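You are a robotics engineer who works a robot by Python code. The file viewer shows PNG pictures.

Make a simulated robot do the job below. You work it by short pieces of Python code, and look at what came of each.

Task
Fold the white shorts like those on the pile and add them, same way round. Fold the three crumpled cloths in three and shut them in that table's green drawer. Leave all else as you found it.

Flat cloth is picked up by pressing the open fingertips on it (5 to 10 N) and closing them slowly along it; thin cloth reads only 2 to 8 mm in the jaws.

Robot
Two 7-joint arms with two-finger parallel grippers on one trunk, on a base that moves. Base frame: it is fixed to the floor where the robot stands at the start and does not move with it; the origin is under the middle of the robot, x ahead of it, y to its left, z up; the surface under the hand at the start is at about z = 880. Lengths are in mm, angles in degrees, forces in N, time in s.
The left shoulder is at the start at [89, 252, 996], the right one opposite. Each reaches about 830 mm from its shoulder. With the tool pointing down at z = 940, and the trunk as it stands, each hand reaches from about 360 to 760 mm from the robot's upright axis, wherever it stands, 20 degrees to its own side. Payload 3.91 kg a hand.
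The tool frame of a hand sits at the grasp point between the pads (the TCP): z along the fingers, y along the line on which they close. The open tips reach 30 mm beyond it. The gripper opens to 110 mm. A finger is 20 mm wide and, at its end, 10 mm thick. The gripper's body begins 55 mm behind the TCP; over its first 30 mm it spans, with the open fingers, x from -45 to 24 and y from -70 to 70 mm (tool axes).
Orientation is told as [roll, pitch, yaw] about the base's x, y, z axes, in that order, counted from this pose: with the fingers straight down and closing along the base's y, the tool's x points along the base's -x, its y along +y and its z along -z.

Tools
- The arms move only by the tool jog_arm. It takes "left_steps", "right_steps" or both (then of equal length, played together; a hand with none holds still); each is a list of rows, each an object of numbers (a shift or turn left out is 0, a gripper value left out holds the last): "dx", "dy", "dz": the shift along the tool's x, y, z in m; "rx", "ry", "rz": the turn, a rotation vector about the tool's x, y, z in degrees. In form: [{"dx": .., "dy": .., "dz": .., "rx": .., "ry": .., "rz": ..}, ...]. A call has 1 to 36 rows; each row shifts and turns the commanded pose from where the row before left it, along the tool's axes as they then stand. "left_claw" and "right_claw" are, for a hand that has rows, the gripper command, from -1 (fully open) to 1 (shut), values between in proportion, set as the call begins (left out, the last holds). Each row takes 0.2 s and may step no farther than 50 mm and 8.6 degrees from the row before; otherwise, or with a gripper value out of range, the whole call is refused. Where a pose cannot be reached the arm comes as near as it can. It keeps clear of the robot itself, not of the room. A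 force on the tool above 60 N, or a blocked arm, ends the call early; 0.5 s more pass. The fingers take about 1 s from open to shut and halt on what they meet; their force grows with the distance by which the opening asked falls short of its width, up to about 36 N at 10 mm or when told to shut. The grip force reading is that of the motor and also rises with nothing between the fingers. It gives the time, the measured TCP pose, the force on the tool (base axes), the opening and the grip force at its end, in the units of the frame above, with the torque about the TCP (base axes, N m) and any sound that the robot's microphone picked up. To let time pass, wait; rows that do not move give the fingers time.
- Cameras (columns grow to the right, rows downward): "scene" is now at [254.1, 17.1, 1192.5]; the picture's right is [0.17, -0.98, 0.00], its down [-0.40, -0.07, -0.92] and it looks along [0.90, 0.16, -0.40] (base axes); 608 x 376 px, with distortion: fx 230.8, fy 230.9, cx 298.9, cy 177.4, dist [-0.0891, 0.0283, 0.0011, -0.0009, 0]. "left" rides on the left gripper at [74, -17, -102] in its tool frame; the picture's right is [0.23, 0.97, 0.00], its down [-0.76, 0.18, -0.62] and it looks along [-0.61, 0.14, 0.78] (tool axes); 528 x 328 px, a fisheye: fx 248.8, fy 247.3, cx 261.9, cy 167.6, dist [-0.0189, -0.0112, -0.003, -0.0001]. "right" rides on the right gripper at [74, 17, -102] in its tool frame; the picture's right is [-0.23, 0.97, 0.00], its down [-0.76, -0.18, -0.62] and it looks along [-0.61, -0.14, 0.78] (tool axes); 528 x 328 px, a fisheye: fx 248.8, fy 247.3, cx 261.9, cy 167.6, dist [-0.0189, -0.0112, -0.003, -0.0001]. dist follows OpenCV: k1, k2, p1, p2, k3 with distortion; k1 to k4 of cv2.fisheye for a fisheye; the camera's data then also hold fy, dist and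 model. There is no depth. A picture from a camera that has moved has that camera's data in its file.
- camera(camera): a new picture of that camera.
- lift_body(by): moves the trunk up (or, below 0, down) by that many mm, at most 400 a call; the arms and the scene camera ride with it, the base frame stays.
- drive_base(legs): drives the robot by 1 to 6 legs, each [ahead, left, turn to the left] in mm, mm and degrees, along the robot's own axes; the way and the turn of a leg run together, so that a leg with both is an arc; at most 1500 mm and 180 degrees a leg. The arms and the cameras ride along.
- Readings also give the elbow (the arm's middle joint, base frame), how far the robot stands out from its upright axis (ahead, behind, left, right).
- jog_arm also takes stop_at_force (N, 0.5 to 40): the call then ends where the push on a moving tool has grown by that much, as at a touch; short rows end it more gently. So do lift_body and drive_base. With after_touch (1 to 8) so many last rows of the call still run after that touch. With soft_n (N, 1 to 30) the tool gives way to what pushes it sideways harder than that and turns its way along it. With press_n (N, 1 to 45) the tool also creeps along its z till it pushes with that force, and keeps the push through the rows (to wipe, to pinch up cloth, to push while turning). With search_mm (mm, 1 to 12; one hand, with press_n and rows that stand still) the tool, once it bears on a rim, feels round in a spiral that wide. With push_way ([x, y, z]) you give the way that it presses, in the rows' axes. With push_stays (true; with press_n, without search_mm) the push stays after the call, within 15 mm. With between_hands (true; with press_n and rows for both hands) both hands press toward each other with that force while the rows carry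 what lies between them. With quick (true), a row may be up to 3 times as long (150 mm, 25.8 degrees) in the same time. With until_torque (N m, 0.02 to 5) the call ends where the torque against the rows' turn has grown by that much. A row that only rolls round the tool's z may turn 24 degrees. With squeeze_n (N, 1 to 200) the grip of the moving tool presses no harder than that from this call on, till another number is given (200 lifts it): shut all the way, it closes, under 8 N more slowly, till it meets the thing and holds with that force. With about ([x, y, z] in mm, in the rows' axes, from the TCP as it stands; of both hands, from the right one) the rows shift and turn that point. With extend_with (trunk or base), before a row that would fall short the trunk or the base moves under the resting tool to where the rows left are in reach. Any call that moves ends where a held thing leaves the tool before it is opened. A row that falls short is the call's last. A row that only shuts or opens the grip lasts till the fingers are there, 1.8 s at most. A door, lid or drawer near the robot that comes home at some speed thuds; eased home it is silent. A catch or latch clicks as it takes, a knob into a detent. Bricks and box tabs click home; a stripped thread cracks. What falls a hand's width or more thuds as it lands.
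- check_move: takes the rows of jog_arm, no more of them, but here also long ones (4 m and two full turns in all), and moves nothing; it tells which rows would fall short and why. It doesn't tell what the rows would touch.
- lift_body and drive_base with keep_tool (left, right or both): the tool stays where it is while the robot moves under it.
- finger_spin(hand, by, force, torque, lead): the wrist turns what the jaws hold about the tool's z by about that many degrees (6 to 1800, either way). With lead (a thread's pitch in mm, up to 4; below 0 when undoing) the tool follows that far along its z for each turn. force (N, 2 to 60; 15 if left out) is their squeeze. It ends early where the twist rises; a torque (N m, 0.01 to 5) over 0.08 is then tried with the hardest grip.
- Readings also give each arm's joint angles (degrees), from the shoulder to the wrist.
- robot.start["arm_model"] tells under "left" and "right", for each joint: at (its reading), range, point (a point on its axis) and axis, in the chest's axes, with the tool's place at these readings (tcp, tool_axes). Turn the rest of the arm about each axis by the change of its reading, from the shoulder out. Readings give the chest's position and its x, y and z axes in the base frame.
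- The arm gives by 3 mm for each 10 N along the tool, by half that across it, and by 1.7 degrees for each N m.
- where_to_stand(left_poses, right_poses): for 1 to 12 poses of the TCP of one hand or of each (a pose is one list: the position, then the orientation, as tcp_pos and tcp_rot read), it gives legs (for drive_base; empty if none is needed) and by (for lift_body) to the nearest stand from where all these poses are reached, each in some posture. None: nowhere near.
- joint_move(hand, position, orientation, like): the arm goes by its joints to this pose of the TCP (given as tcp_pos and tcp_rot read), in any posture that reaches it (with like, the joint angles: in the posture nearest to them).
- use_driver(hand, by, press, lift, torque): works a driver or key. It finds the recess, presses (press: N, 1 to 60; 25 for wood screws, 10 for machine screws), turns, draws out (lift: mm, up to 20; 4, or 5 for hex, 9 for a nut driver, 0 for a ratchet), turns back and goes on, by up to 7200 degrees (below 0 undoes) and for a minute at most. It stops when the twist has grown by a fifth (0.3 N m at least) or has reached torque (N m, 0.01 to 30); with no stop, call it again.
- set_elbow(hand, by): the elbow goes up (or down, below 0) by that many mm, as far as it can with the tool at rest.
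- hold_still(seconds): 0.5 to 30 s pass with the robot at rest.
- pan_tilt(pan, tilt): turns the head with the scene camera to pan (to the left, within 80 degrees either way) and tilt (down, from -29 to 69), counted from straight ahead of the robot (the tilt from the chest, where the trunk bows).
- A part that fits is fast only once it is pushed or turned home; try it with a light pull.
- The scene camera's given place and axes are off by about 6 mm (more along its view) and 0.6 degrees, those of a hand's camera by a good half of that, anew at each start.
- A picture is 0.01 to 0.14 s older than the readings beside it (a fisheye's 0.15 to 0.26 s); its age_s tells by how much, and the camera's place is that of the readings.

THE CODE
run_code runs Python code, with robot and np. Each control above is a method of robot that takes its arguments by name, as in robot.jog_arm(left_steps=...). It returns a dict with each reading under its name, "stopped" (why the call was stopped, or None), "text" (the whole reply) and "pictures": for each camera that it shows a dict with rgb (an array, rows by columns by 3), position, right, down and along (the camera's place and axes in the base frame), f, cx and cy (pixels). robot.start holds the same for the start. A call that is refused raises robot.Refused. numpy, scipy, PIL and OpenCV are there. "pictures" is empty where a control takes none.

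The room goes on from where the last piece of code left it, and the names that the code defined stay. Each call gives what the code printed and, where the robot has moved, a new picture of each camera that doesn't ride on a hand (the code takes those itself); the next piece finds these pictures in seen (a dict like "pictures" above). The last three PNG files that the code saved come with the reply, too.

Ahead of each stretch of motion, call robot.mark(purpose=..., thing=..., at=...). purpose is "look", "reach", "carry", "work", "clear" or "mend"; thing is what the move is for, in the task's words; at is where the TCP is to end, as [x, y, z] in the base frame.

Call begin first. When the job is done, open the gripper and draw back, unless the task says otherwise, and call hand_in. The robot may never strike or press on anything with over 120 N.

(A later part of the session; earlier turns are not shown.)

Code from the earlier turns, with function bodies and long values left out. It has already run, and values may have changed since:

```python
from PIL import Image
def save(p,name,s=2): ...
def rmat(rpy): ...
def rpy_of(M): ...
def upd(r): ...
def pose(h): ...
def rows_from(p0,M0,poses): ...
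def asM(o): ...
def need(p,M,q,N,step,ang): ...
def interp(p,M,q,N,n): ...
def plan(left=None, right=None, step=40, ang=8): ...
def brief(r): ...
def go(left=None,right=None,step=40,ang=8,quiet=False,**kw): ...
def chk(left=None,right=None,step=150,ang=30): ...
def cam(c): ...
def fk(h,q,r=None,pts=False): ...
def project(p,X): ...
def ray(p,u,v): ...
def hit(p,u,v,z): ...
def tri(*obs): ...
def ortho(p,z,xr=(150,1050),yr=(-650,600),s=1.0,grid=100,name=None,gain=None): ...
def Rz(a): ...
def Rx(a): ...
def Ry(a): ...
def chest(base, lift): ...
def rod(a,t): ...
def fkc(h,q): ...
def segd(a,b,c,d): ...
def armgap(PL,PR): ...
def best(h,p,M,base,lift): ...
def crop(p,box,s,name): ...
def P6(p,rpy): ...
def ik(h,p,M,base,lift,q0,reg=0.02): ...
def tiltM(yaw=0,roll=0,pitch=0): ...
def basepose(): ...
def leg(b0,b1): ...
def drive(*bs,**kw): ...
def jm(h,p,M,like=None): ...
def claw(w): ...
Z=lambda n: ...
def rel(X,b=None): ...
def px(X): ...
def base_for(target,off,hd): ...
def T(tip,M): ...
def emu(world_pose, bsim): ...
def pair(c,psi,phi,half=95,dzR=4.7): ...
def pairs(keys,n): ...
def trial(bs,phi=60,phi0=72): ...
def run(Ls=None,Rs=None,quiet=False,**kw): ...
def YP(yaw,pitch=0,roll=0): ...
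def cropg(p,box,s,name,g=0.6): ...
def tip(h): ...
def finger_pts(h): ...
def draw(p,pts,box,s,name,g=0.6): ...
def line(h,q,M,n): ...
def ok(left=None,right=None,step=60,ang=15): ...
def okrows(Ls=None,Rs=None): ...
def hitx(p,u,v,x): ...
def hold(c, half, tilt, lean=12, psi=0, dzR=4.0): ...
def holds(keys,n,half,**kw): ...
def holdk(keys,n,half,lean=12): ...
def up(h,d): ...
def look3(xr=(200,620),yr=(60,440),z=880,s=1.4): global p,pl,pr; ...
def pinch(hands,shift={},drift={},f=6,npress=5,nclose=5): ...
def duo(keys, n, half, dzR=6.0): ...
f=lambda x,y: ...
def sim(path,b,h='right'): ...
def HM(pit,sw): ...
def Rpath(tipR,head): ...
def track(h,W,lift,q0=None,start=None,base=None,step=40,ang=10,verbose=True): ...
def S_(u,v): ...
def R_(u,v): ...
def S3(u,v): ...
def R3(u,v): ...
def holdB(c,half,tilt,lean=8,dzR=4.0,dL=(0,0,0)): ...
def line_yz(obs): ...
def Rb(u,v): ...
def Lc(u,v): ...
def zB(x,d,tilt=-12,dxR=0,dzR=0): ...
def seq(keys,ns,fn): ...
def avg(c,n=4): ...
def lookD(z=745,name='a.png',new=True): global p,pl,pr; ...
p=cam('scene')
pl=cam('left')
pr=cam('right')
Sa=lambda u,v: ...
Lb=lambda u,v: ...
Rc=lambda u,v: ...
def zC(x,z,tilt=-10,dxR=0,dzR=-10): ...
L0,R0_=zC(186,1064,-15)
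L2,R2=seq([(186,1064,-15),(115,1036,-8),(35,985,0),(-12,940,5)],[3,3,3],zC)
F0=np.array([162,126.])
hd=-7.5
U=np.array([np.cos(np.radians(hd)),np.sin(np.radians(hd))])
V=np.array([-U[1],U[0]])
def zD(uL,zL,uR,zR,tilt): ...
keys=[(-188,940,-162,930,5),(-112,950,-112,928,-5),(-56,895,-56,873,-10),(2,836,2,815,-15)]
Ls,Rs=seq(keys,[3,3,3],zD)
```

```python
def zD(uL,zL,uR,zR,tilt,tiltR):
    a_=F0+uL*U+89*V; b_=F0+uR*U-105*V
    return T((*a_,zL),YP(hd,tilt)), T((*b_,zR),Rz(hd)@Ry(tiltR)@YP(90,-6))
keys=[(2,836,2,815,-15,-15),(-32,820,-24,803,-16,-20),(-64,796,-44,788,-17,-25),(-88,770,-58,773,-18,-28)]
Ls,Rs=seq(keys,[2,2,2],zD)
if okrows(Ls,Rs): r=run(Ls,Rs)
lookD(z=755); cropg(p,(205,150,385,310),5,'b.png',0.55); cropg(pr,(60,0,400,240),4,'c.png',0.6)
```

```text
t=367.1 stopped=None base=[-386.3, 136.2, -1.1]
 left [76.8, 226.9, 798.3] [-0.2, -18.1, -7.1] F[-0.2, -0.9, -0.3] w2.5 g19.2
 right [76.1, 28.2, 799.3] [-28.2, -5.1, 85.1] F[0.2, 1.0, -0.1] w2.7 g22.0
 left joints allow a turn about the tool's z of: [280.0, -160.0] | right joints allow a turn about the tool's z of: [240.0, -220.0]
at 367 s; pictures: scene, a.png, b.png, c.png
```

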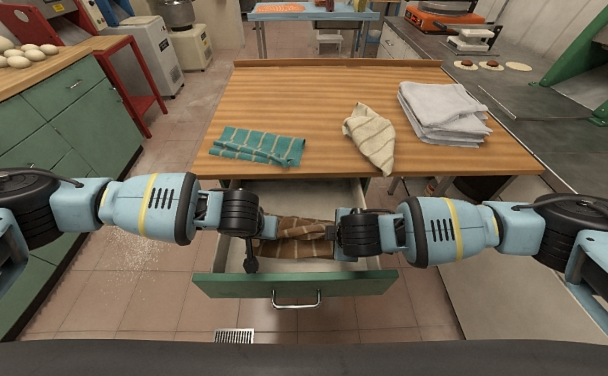

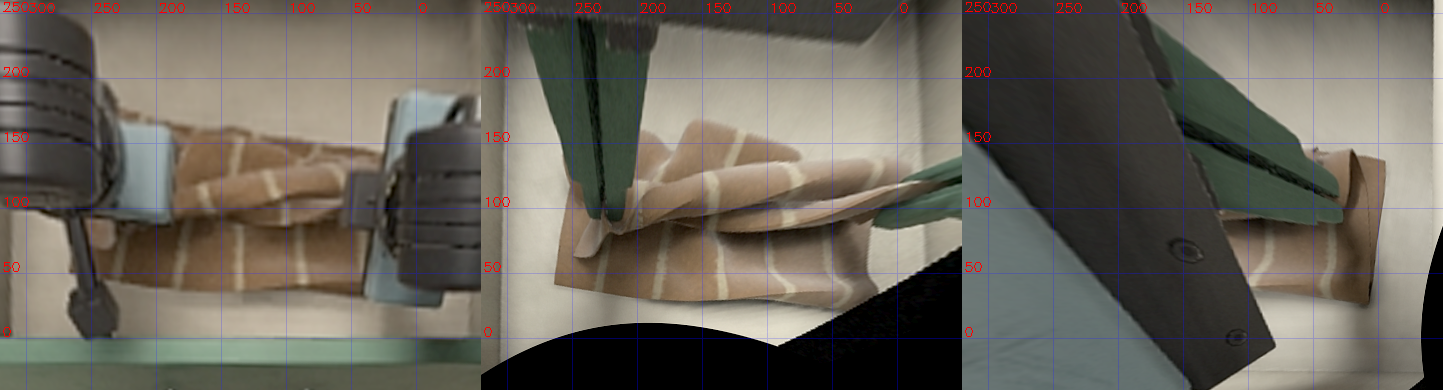

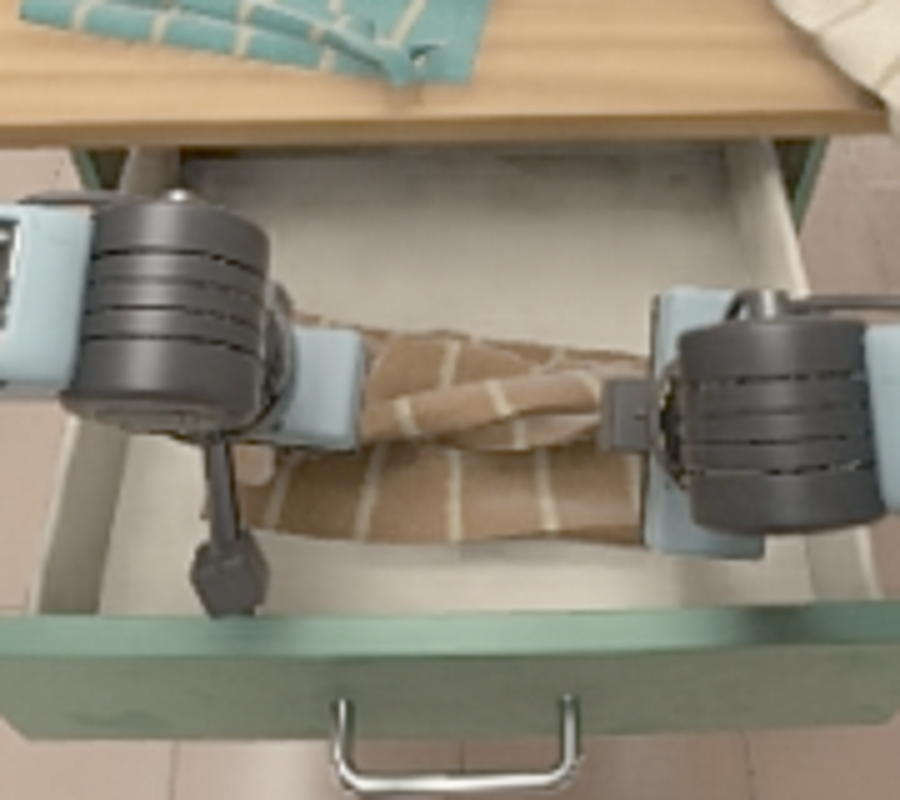

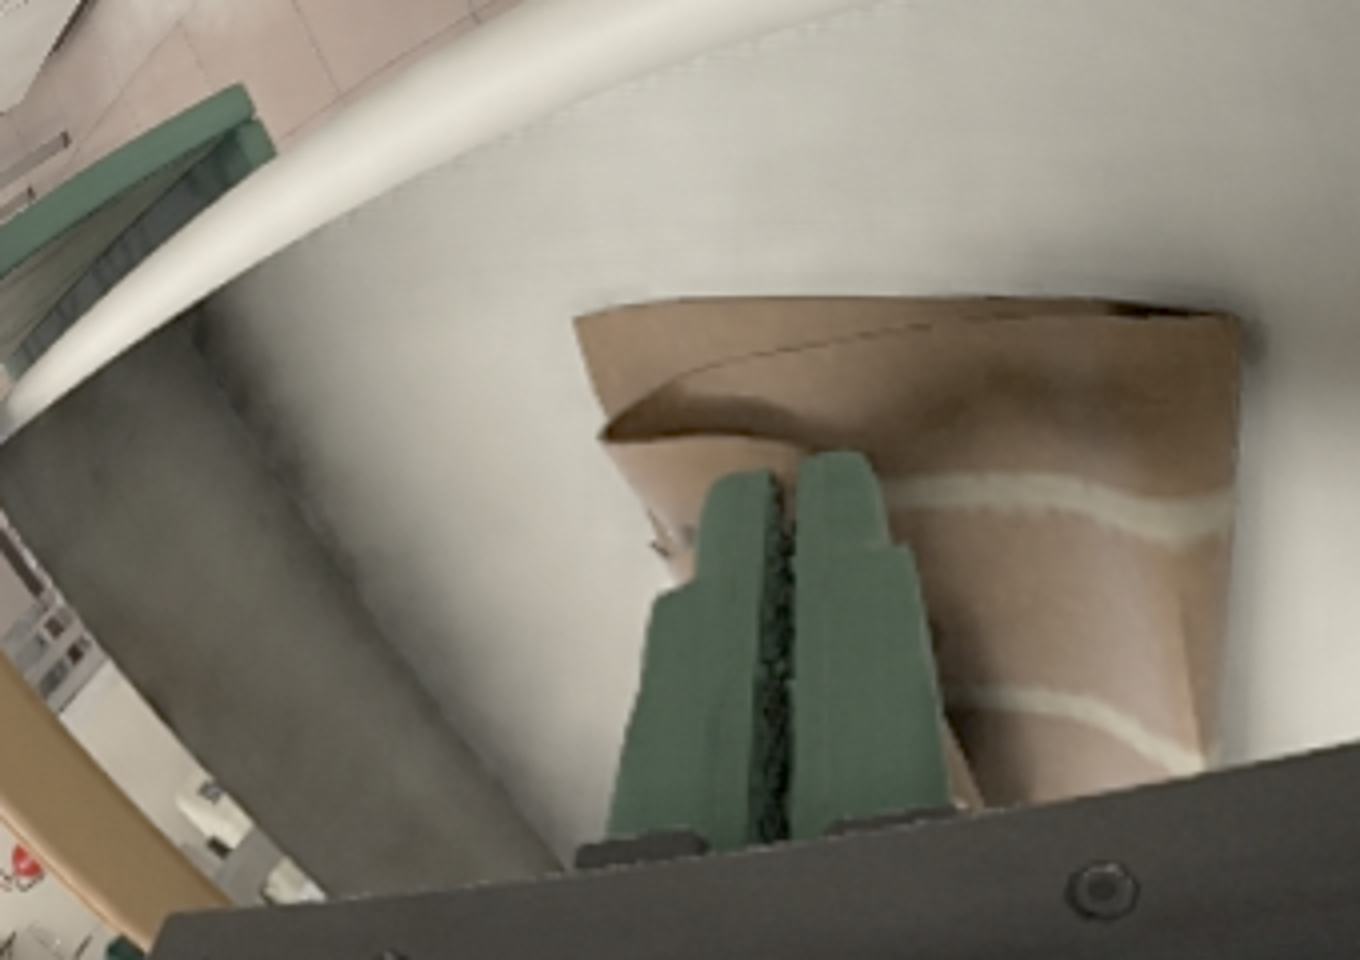

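```python
keys=[(-88,770,-58,773,-18,-28),(-104,769,-72,771,-16,-28)]
Ls,Rs=seq(keys,[2],zD); r=run(Ls,Rs,quiet=True)
robot.mark(purpose='clear',thing='brown cloth',at=[float(v) for v in zD(-112,860,-92,860,-10,-20)[0][0]])
keys=[(-104,769,-72,771,-16,-28),(-104,770,-78,774,-16,-28),(-105,772,-86,779,-16,-28),(-106,775,-88,781,-16,-28)]
Ls,Rs=seq(keys,[2,2,1],zD); r=run(Ls,Rs,left_claw=claw(34),right_claw=claw(24),quiet=True)
keys=[keys[-1],(-108,800,-92,800,-14,-25),(-90,865,-90,865,-10,-12)]
Ls,Rs=seq(keys,[2,2],zD); r=run(Ls,Rs)
lookD(z=755); cropg(p,(225,190,365,280),8,'b.png',0.55); cropg(pr,(100,0,400,220),4,'c.png',0.6)
```

```text
t=372.0 stopped=None base=[-386.3, 136.2, -1.1]
 left [79.7, 227.3, 894.1] [-0.3, -9.8, -7.5] F[-0.3, 0.0, -0.3] w34.4 g0.1
 right [44.8, 32.7, 893.9] [-12.9, -5.8, 83.7] F[0.1, 0.4, -0.6] w23.8 g0.1
 left joints allow a turn about the tool's z of: [250.0, -100.0] | right joints allow a turn about the tool's z of: [190.0, -180.0]
at 372 s; pictures: scene, a.png, b.png, c.png
```

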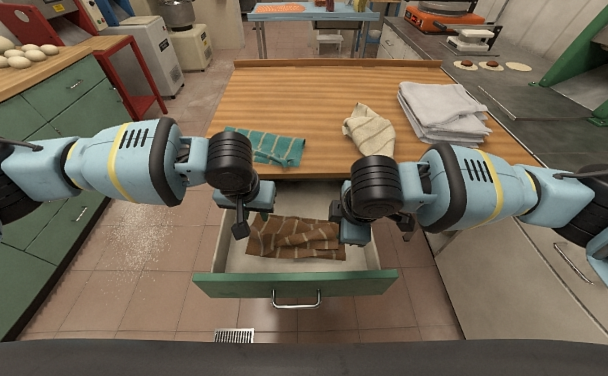

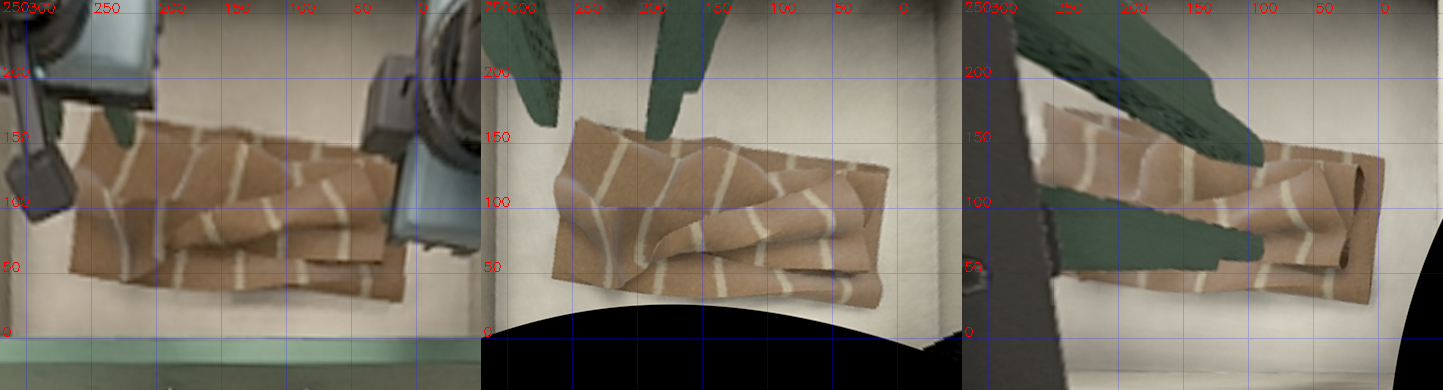

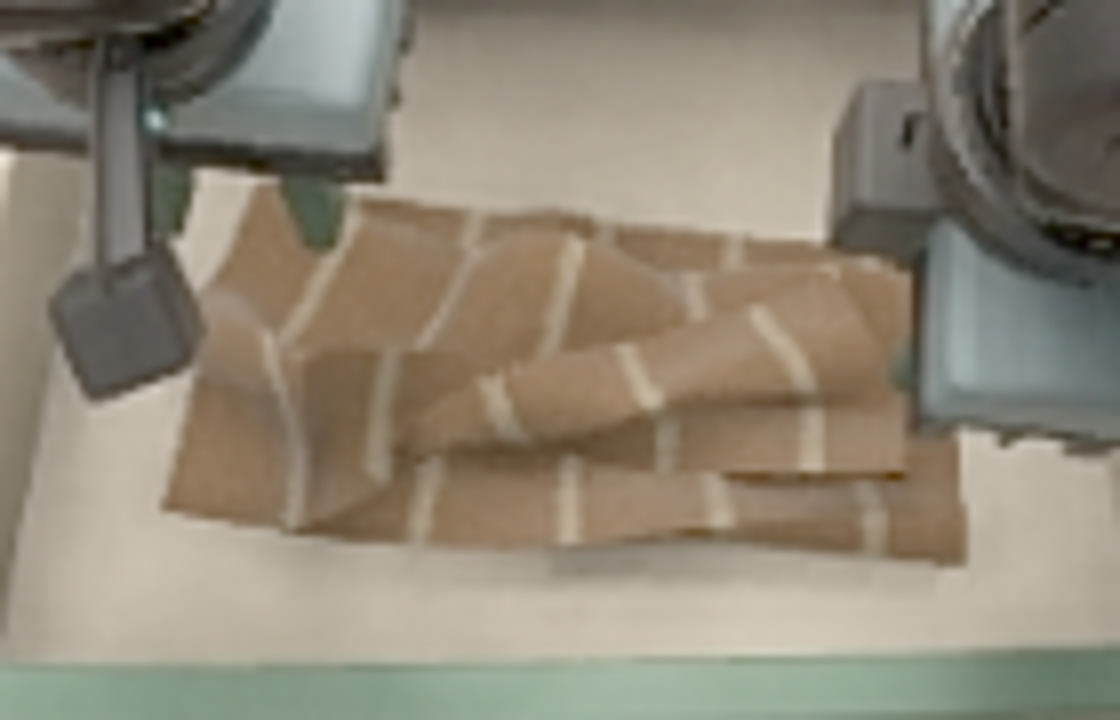

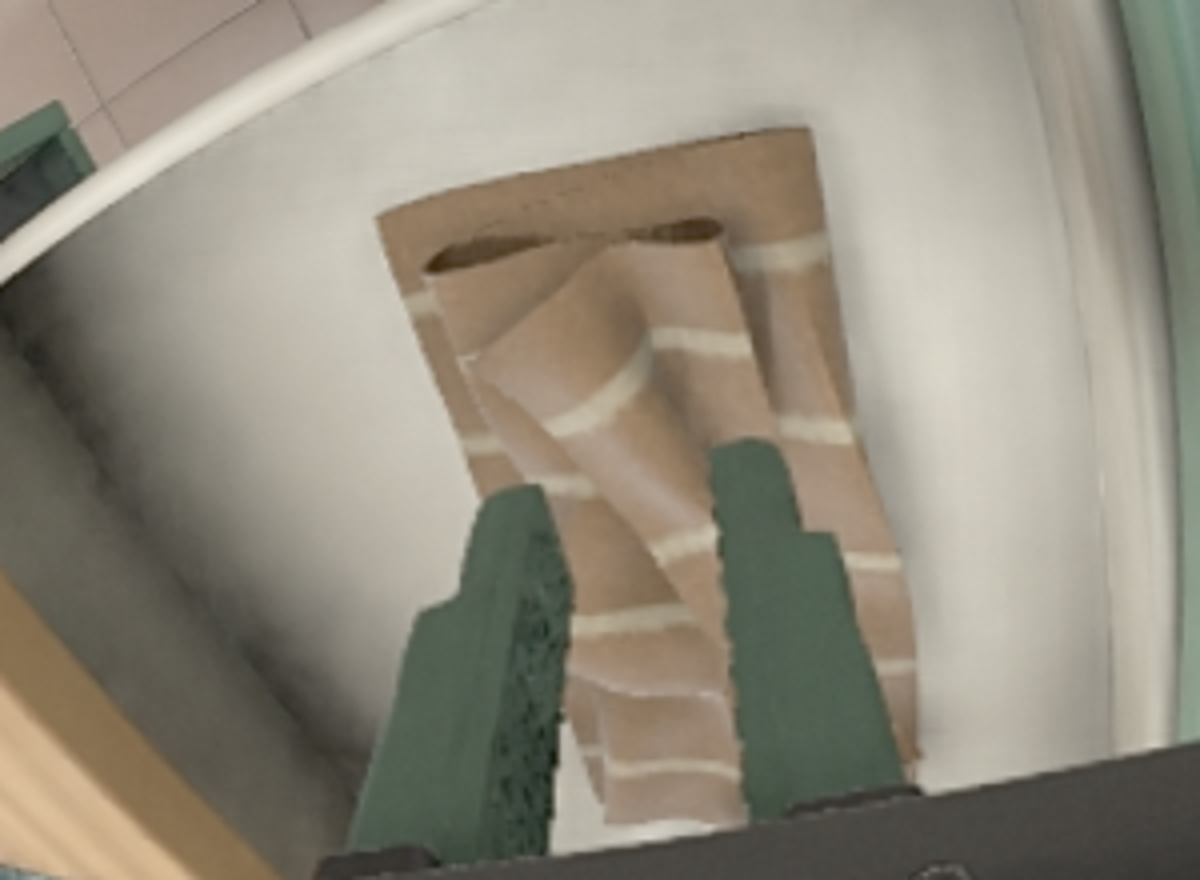

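```python
pl=avg('left',4); pr=avg('right',4)
cropg(pl,(110,0,350,130),6,'a.png',0.7)
im=ortho(pl,760,xr=(10,190),yr=(-10,290),s=4,grid=50); Image.fromarray((255*(im/255.)**0.8).astype(np.uint8)).save('b.png')
im=ortho(pr,760,xr=(10,190),yr=(-10,290),s=4,grid=50); Image.fromarray((255*(im/255.)**0.8).astype(np.uint8)).save('c.png')
```

```text
at 372 s; pictures: a.png, b.png, c.png
```

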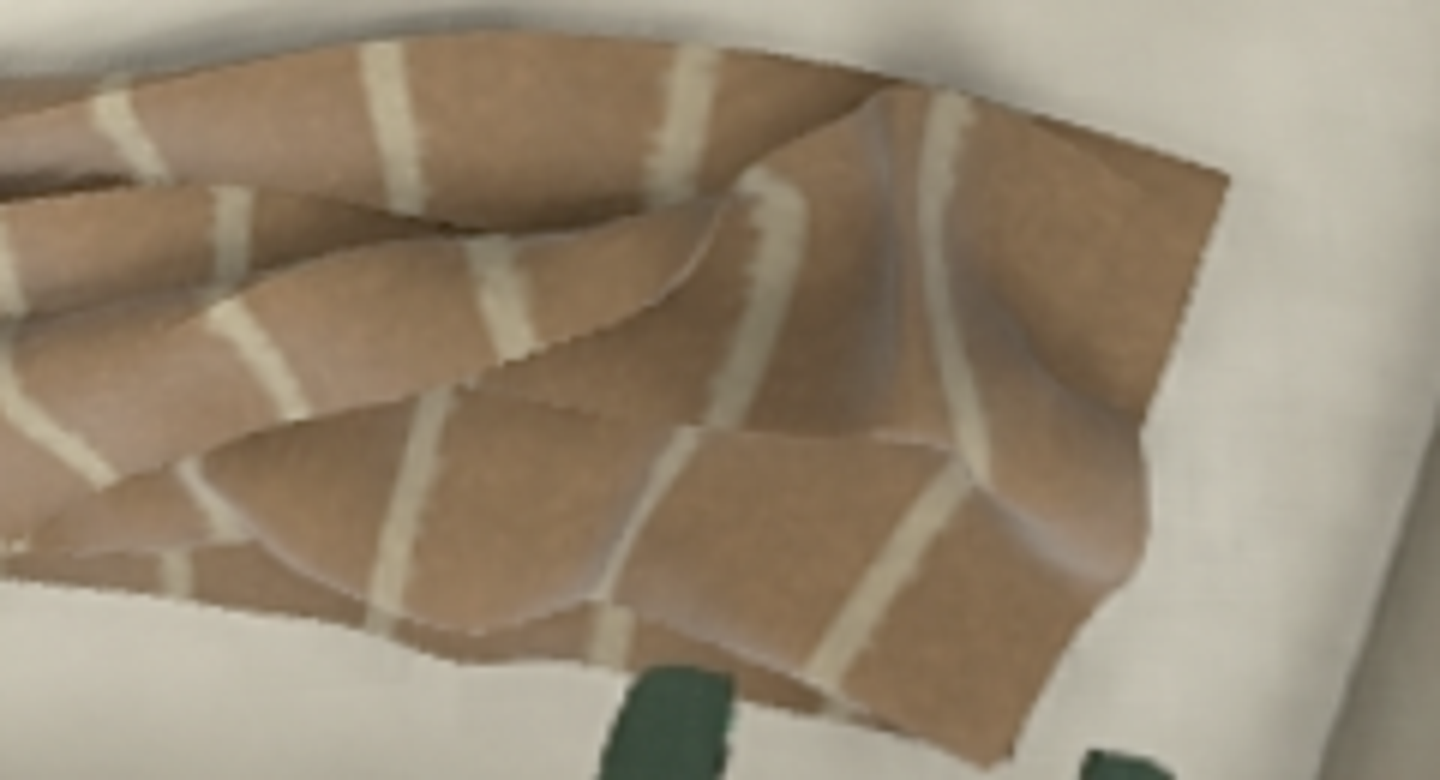

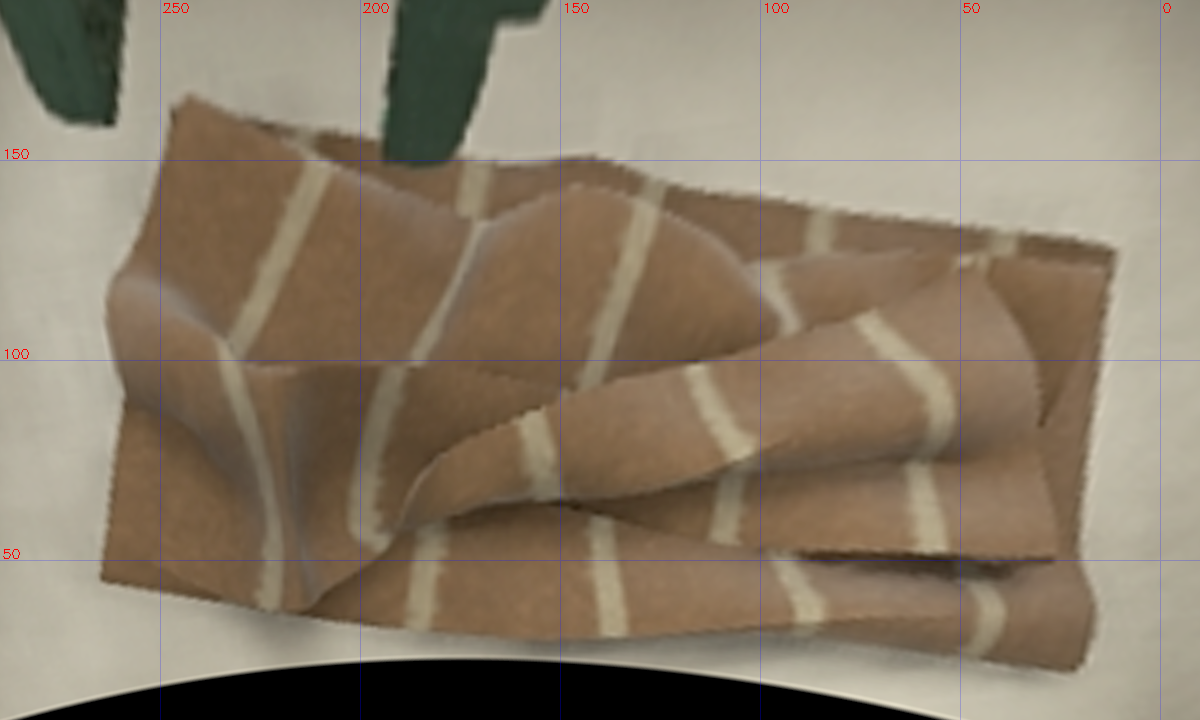

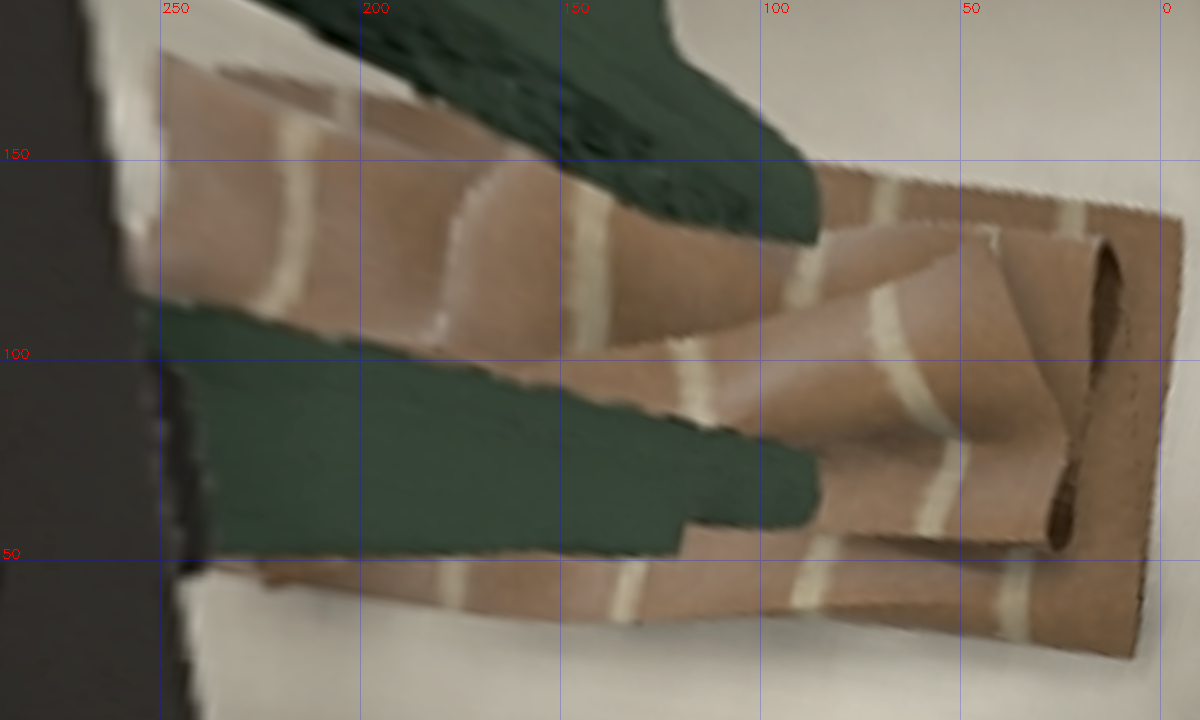

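```python
p=avg('scene',5)
cropg(p,(238,210,298,265),16,'a.png',0.6)
Sa=lambda u,v:(p,225+u/8-.5,190+v/8-.5); La=lambda u,v:(pl,110+u/6-.5,v/6-.5)
print('S1 at top edge',tri(Sa(293,525),La(950,95)))
print('S2 at top edge',tri(Sa(378,480),La(748,180)))
print('S1 at crest',tri(Sa(268,335),La(985,480)))
print('S2 at crest',tri(Sa(392,350),La(722,428)))
print('fold1 left corner',tri(Sa(165,510),La(1230,180)))
print('S3 fold1',tri(Sa(568,545),La(380,42)), 'S2 fold1',tri(Sa(420,540),La(697,45)))
print(pl['position'],pr['position'],tip('left'),tip('right'))
```

```text
S1 at top edge (array([ 35.14082323, 221.58878814, 776.50750651]), [np.float64(1.2), np.float64(1.2)])
S2 at top edge (array([ 50.28053766, 195.69459545, 775.67995635]), [np.float64(0.5), np.float64(0.5)])
S1 at crest (array([ 93.58914214, 233.18256495, 785.63362691]), [np.float64(2.7), np.float64(2.7)])
S2 at crest (array([ 92.21574167, 193.40136929, 777.91475295]), [np.float64(2.3), np.float64(2.3)])
fold1 left corner (array([ 41.85035954, 261.75454786, 774.62035542]), [np.float64(0.4), np.float64(0.4)])
S3 fold1 (array([ 31.69886803, 137.17390896, 764.43653166]), [np.float64(1.8), np.float64(1.8)]) S2 fold1 (array([ 33.98685298, 184.20952285, 763.41779695]), [np.float64(2.6), np.float64(2.6)])
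[-11.5 222.7 981.8] [ -3.5 -45.6 981.1] [ 84.74202769 226.47777012 864.53816828] [ 51.7813408   34.90238036 864.80686677]
at 372 s; pictures: a.png
```

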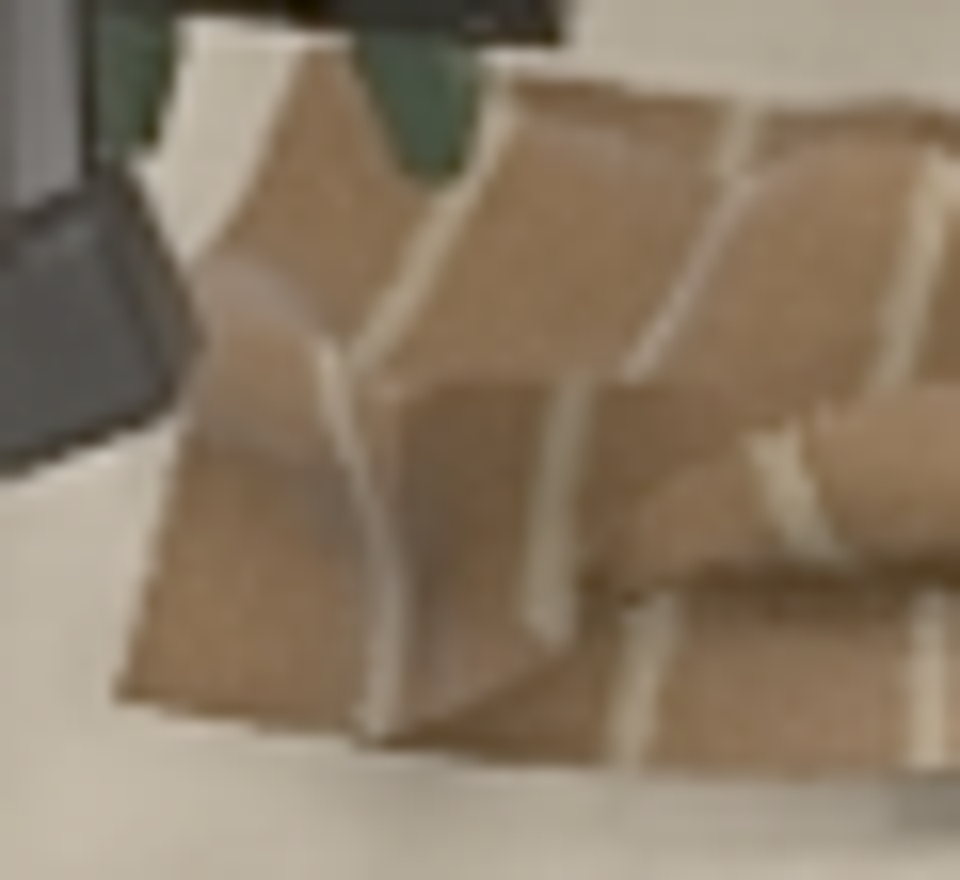

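```python
Mq=YP(-3,0)
W=[T((54,220,800),Mq),T((50,219.5,748.5),Mq)]
if ok(left=W):
    robot.mark(purpose='mend',thing='brown cloth, top edge doubled back',at=[float(v) for v in W[-1][0]])
    r=go(left=W,step=20,left_claw=claw(36))
    pl=cam('left'); A=draw(pl,[],(180,50,350,180),4,None,0.7)
    r=upd(robot.jog_arm(left_steps=Z(1),left_claw=1,squeeze_n=18)); brief(r)
    r=go(left=[T((42,219,790),Mq)],step=15)
lookD(z=755); B=draw(pl,[],(180,50,350,180),4,None,0.7); Image.fromarray(np.hstack([A,B])).save('b.png'); cropg(pr,(100,0,400,220),4,'c.png',0.6)
```

```text
t=373.9 stopped=None base=[-386.3, 136.2, -1.1]
 left [49.9, 219.5, 777.5] [0.2, -0.2, -2.7] F[-0.4, 0.0, -0.2] w34.4 g0.1
 right [44.7, 32.7, 893.9] [-12.9, -5.8, 83.7] F[-0.1, 0.4, -0.6] w23.8 g0.1
 left joints allow a turn about the tool's z of: [250.0, -100.0]
t=375.5 stopped=None base=[-386.3, 136.2, -1.1]
 left [49.5, 219.4, 778.3] [0.2, -0.2, -2.7] F[-0.4, 0.4, 0.4] w2.5 g34.2
 right [44.7, 32.7, 893.8] [-12.9, -5.8, 83.7] F[0.0, 0.4, -0.6] w23.8 g0.2
 left joints allow a turn about the tool's z of: [250.0, -100.0]
t=376.6 stopped=None base=[-386.3, 136.2, -1.1]
 left [41.9, 219.2, 820.2] [0.2, 0.2, -3.0] F[-0.2, 0.2, -0.2] w2.5 g18.2
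 right [44.7, 32.6, 893.8] [-12.9, -5.8, 83.7] F[0.0, 0.3, -0.5] w23.8 g0.0
 left joints allow a turn about the tool's z of: [250.0, -110.0]
at 377 s; pictures: scene, a.png, b.png, c.png
```

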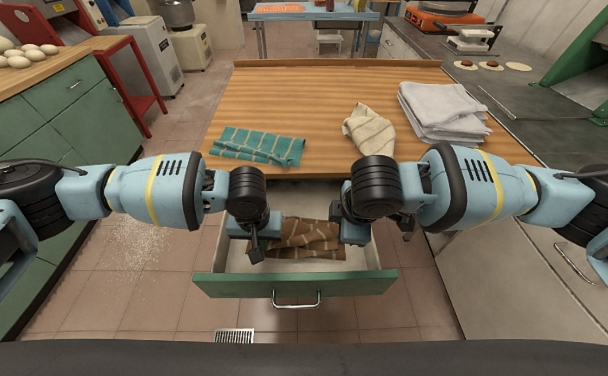

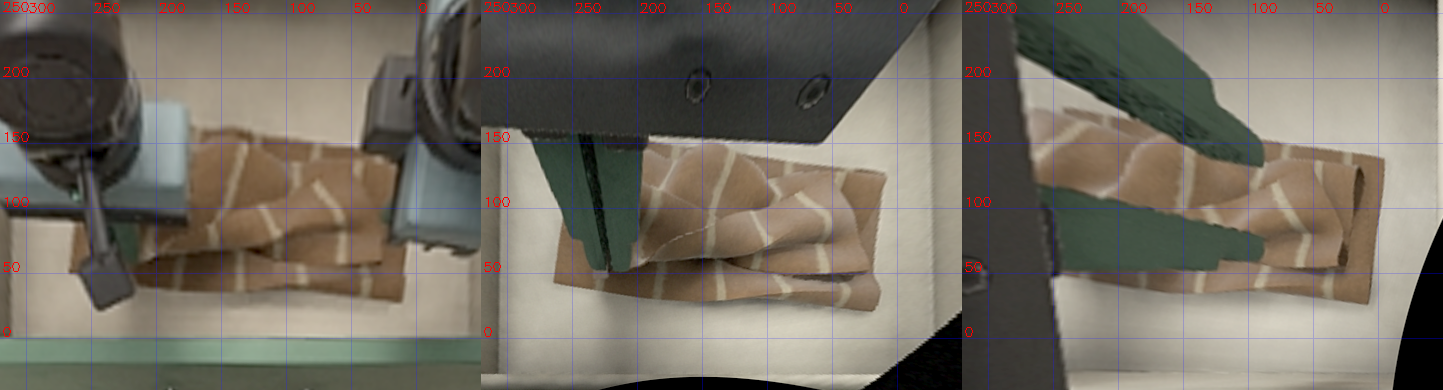

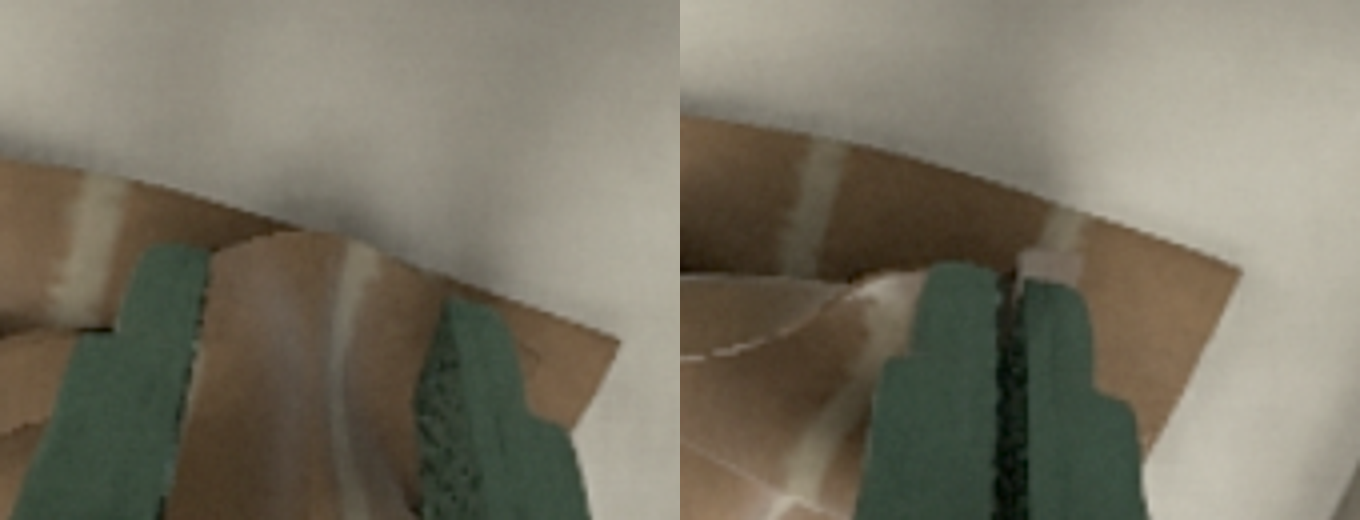

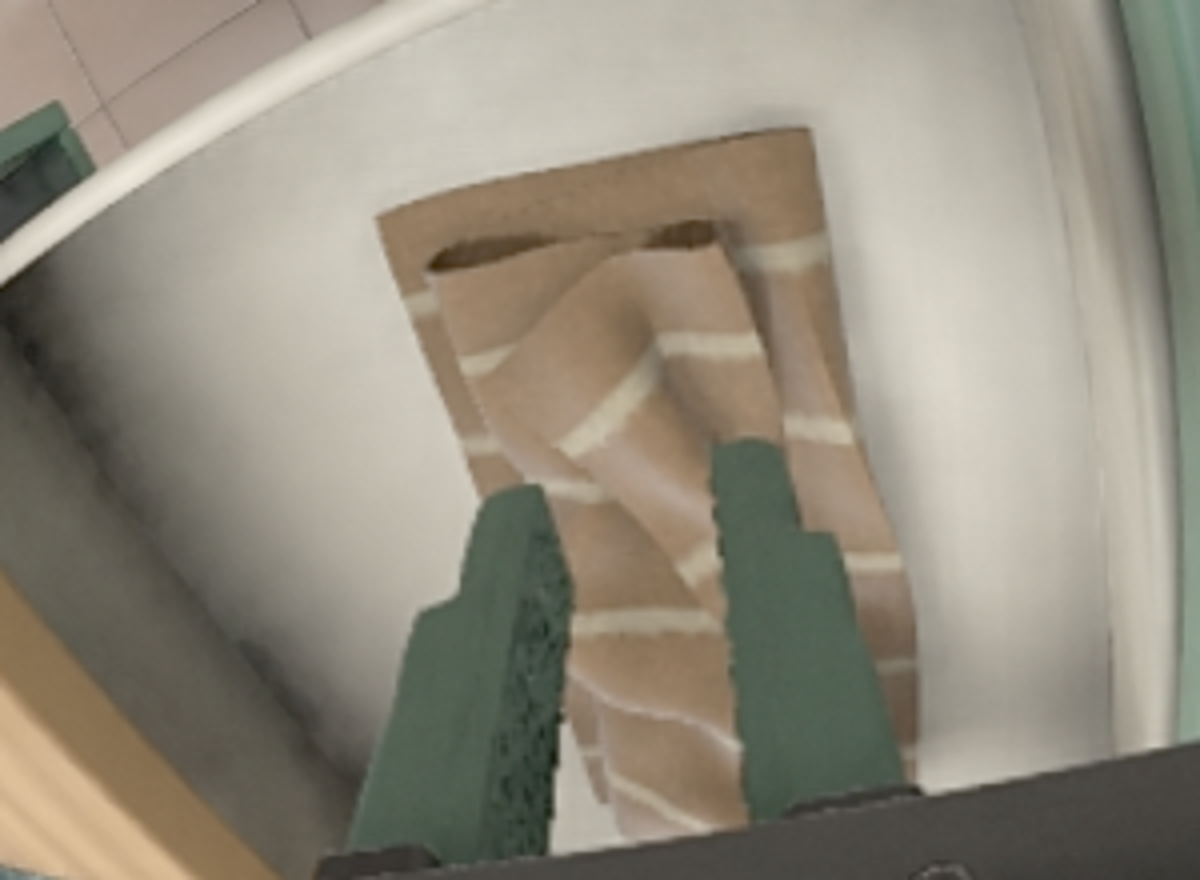

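```python
r=go(left=[T((22,205,870),Mq)],step=20)
lookD(z=755); cropg(p,(225,190,365,280),8,'b.png',0.55); cropg(pr,(100,0,400,220),4,'c.png',0.6)
```

```text
t=378.2 stopped=None base=[-386.3, 136.2, -1.1]
 left [21.9, 205.7, 899.7] [-0.2, 0.0, -3.0] F[-0.4, 0.2, -0.3] w2.5 g18.2
 right [44.6, 32.7, 893.7] [-12.9, -5.8, 83.7] F[-0.1, 0.6, -0.3] w23.8 g0.1
 left joints allow a turn about the tool's z of: [250.0, -90.0]
at 378 s; pictures: scene, a.png, b.png, c.png
```

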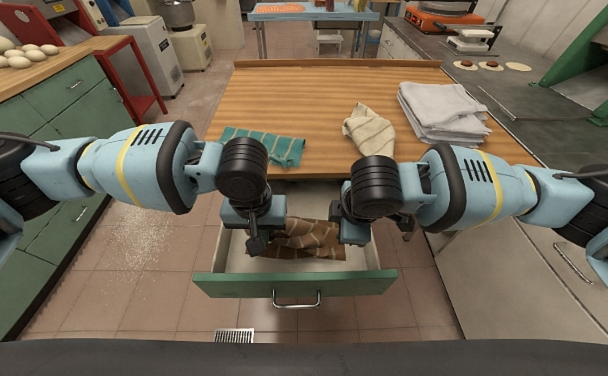

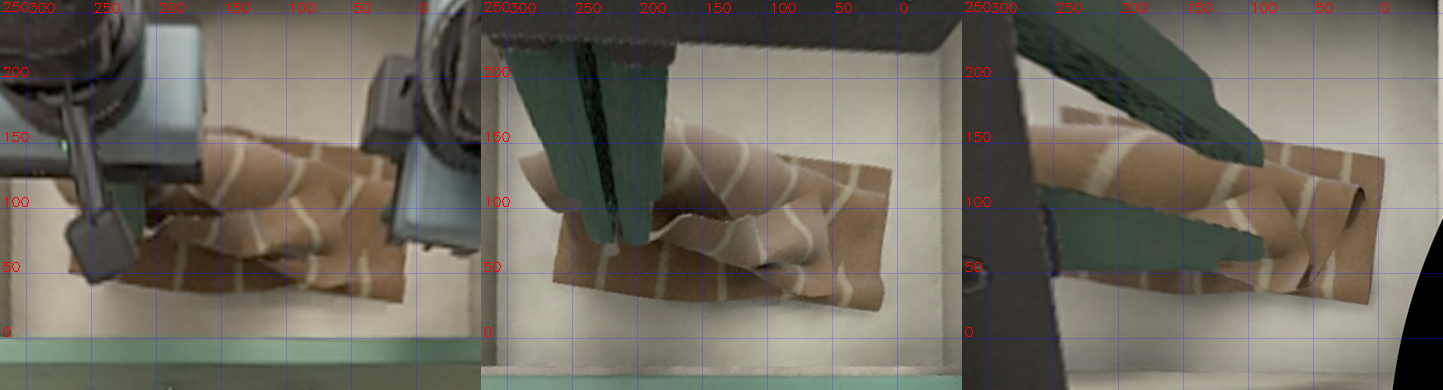

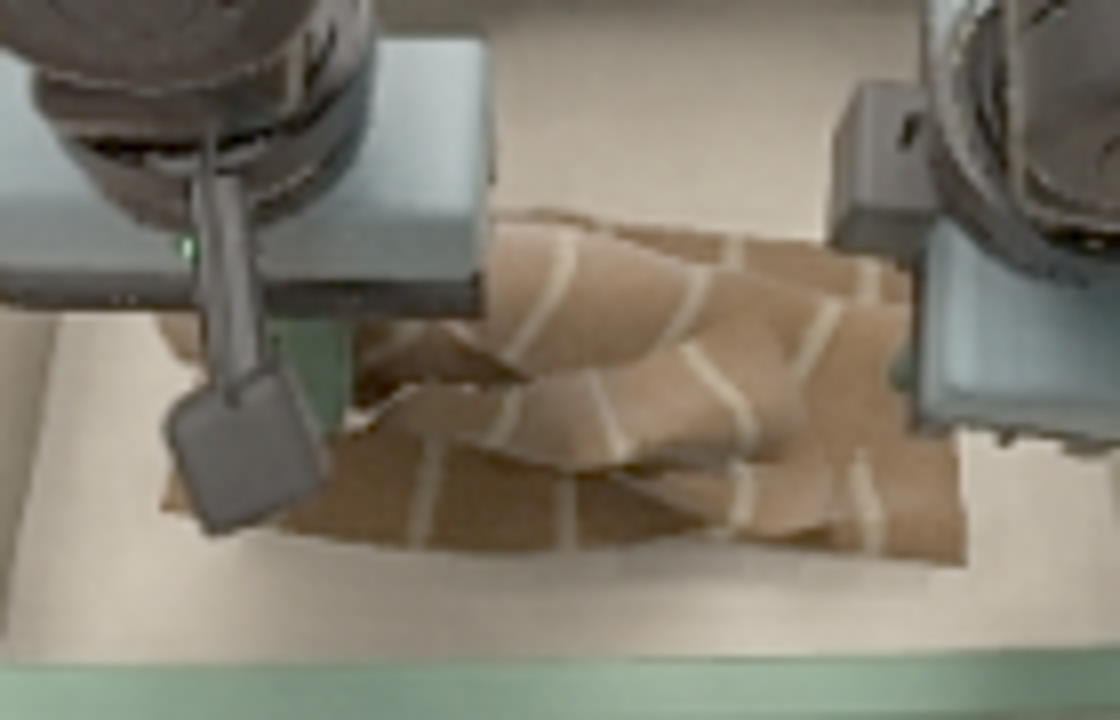

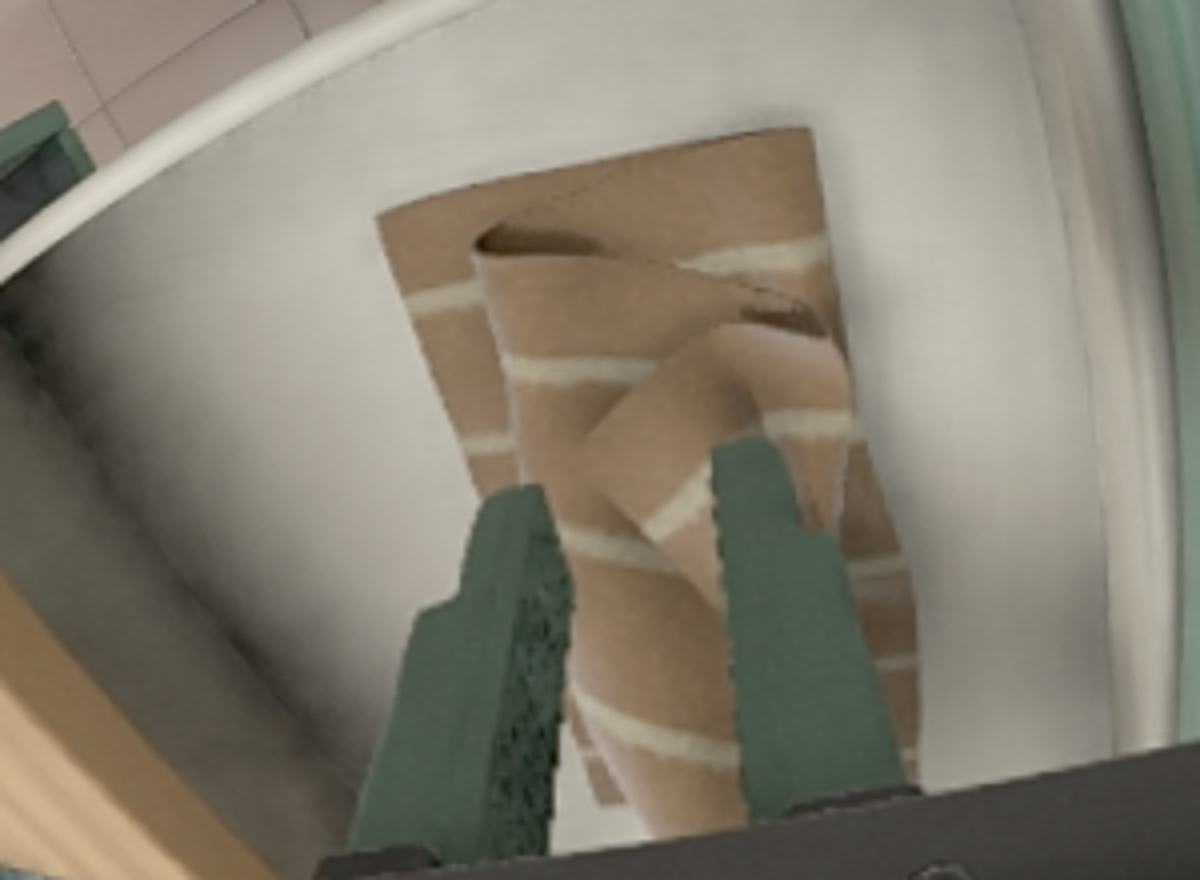

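```python
pl=avg('left',4); pr=avg('right',4)
def og(P_,z,xr,yr,s,name,g=0.8):
    im=ortho(P_,z,xr=xr,yr=yr,s=s,grid=25); im=(255*(im/255.)**g).astype(np.uint8)
    if name: Image.fromarray(im).save(name)
    return im
og(pl,765,(15,160),(-5,215),5,'a.png'); og(pr,765,(15,160),(-5,215),5,'b.png'); print(pl['position'],pr['position'])
```

```text
[ -51.2  192.6 1001.9] [ -3.5 -45.6 981.1]
at 378 s; pictures: a.png, b.png
```

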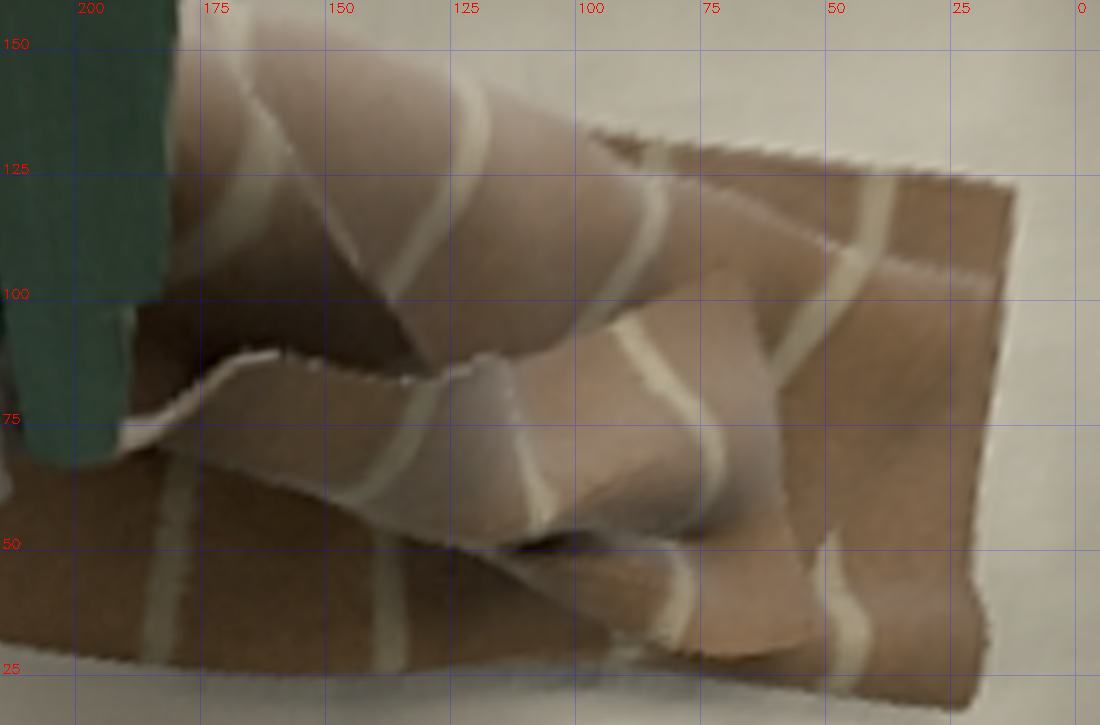

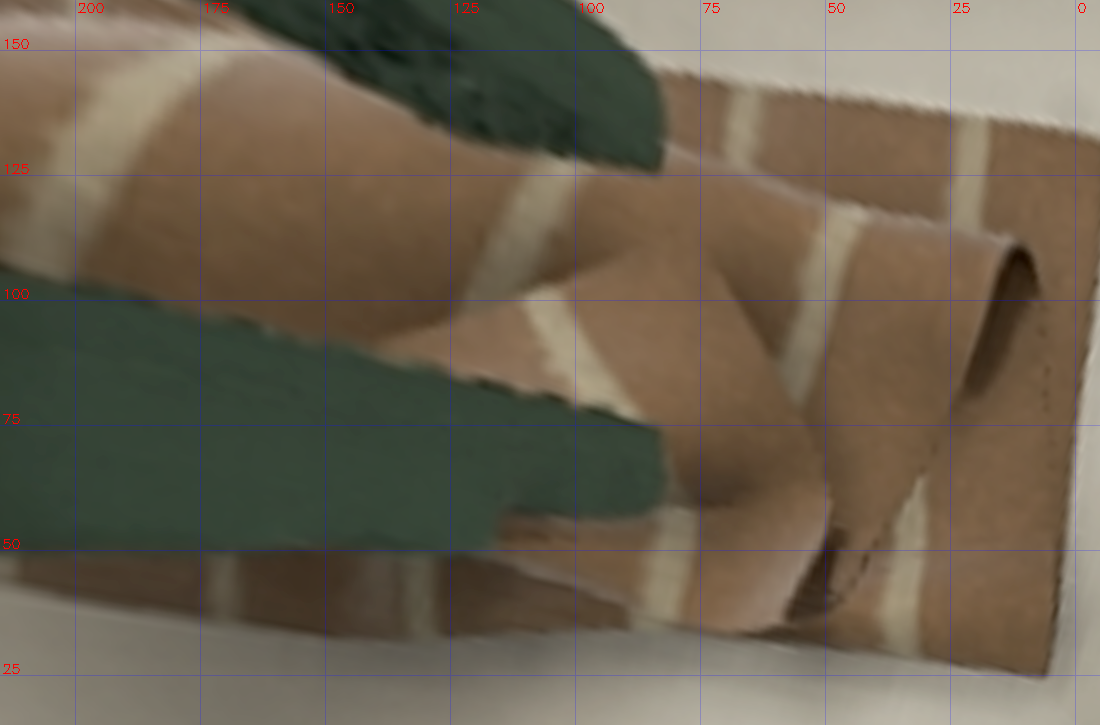

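```python
WL=[T((70,215,1020),YP(0,-15)),T((130,225,1270),YP(0,-42))]
WR=[T((40,15,925),YP(75,-30)),T((30,0,900),YP(55,-65))]
WR=[T((45,10,900),Rz(-10)@Ry(-20)@YP(90,-20)),T((35,10,905),YP(55,-60))]
print(ok(left=WL,right=WR))
if ok(left=WL,right=WR,step=30,ang=8):
    robot.mark(purpose='mend',thing='brown cloth, lift out to take its other end',at=[float(v) for v in WL[-1][0]+[0,0,95]])
    r=go(left=WL,right=WR,step=30,ang=8,right_claw=claw(50))
    r=upd(robot.lift_body(by=92)); brief(r); r=upd(robot.hold_still(seconds=1.5))
p=cam('scene'); pl=cam('left'); pr=cam('right'); cropg(p,(150,0,400,260),4,'a.png',0.55); save(pr,'b.png'); save(pl,'c.png'); print(tip('left'),tip('right'),p['position'],p['along'])
```

```text
True
t=381.9 stopped=None base=[-386.3, 136.2, -1.1]
 left [109.8, 224.6, 1292.8] [-0.1, -41.9, -0.3] F[-0.5, -0.6, -1.1] w2.5 g18.2
 right [19.9, -12.1, 920.6] [0.4, -60.0, 54.5] F[-0.1, 0.5, -0.6] w49.8 g0.0
 left joints allow a turn about the tool's z of: [240.0, -100.0] | right joints allow a turn about the tool's z of: [210.0, -280.0]
t=383.9 stopped=None base=[-386.3, 136.2, -1.1]
 left [112.5, 224.6, 1382.2] [-0.2, -41.9, -0.2] F[-0.4, -0.3, -0.9] w2.5 g18.1
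 right [21.2, -11.7, 1010.5] [0.3, -60.2, 54.7] F[0.2, 0.4, -0.1] w49.8 g0.1
[ 130.51218796  224.52507475 1361.84086038] [ 35.11921388   8.94091756 997.20146214] [-285.5  133.7 1430.6] [ 0.6685 -0.012  -0.7436]
at 387 s; pictures: scene, a.png, b.png, c.png
```

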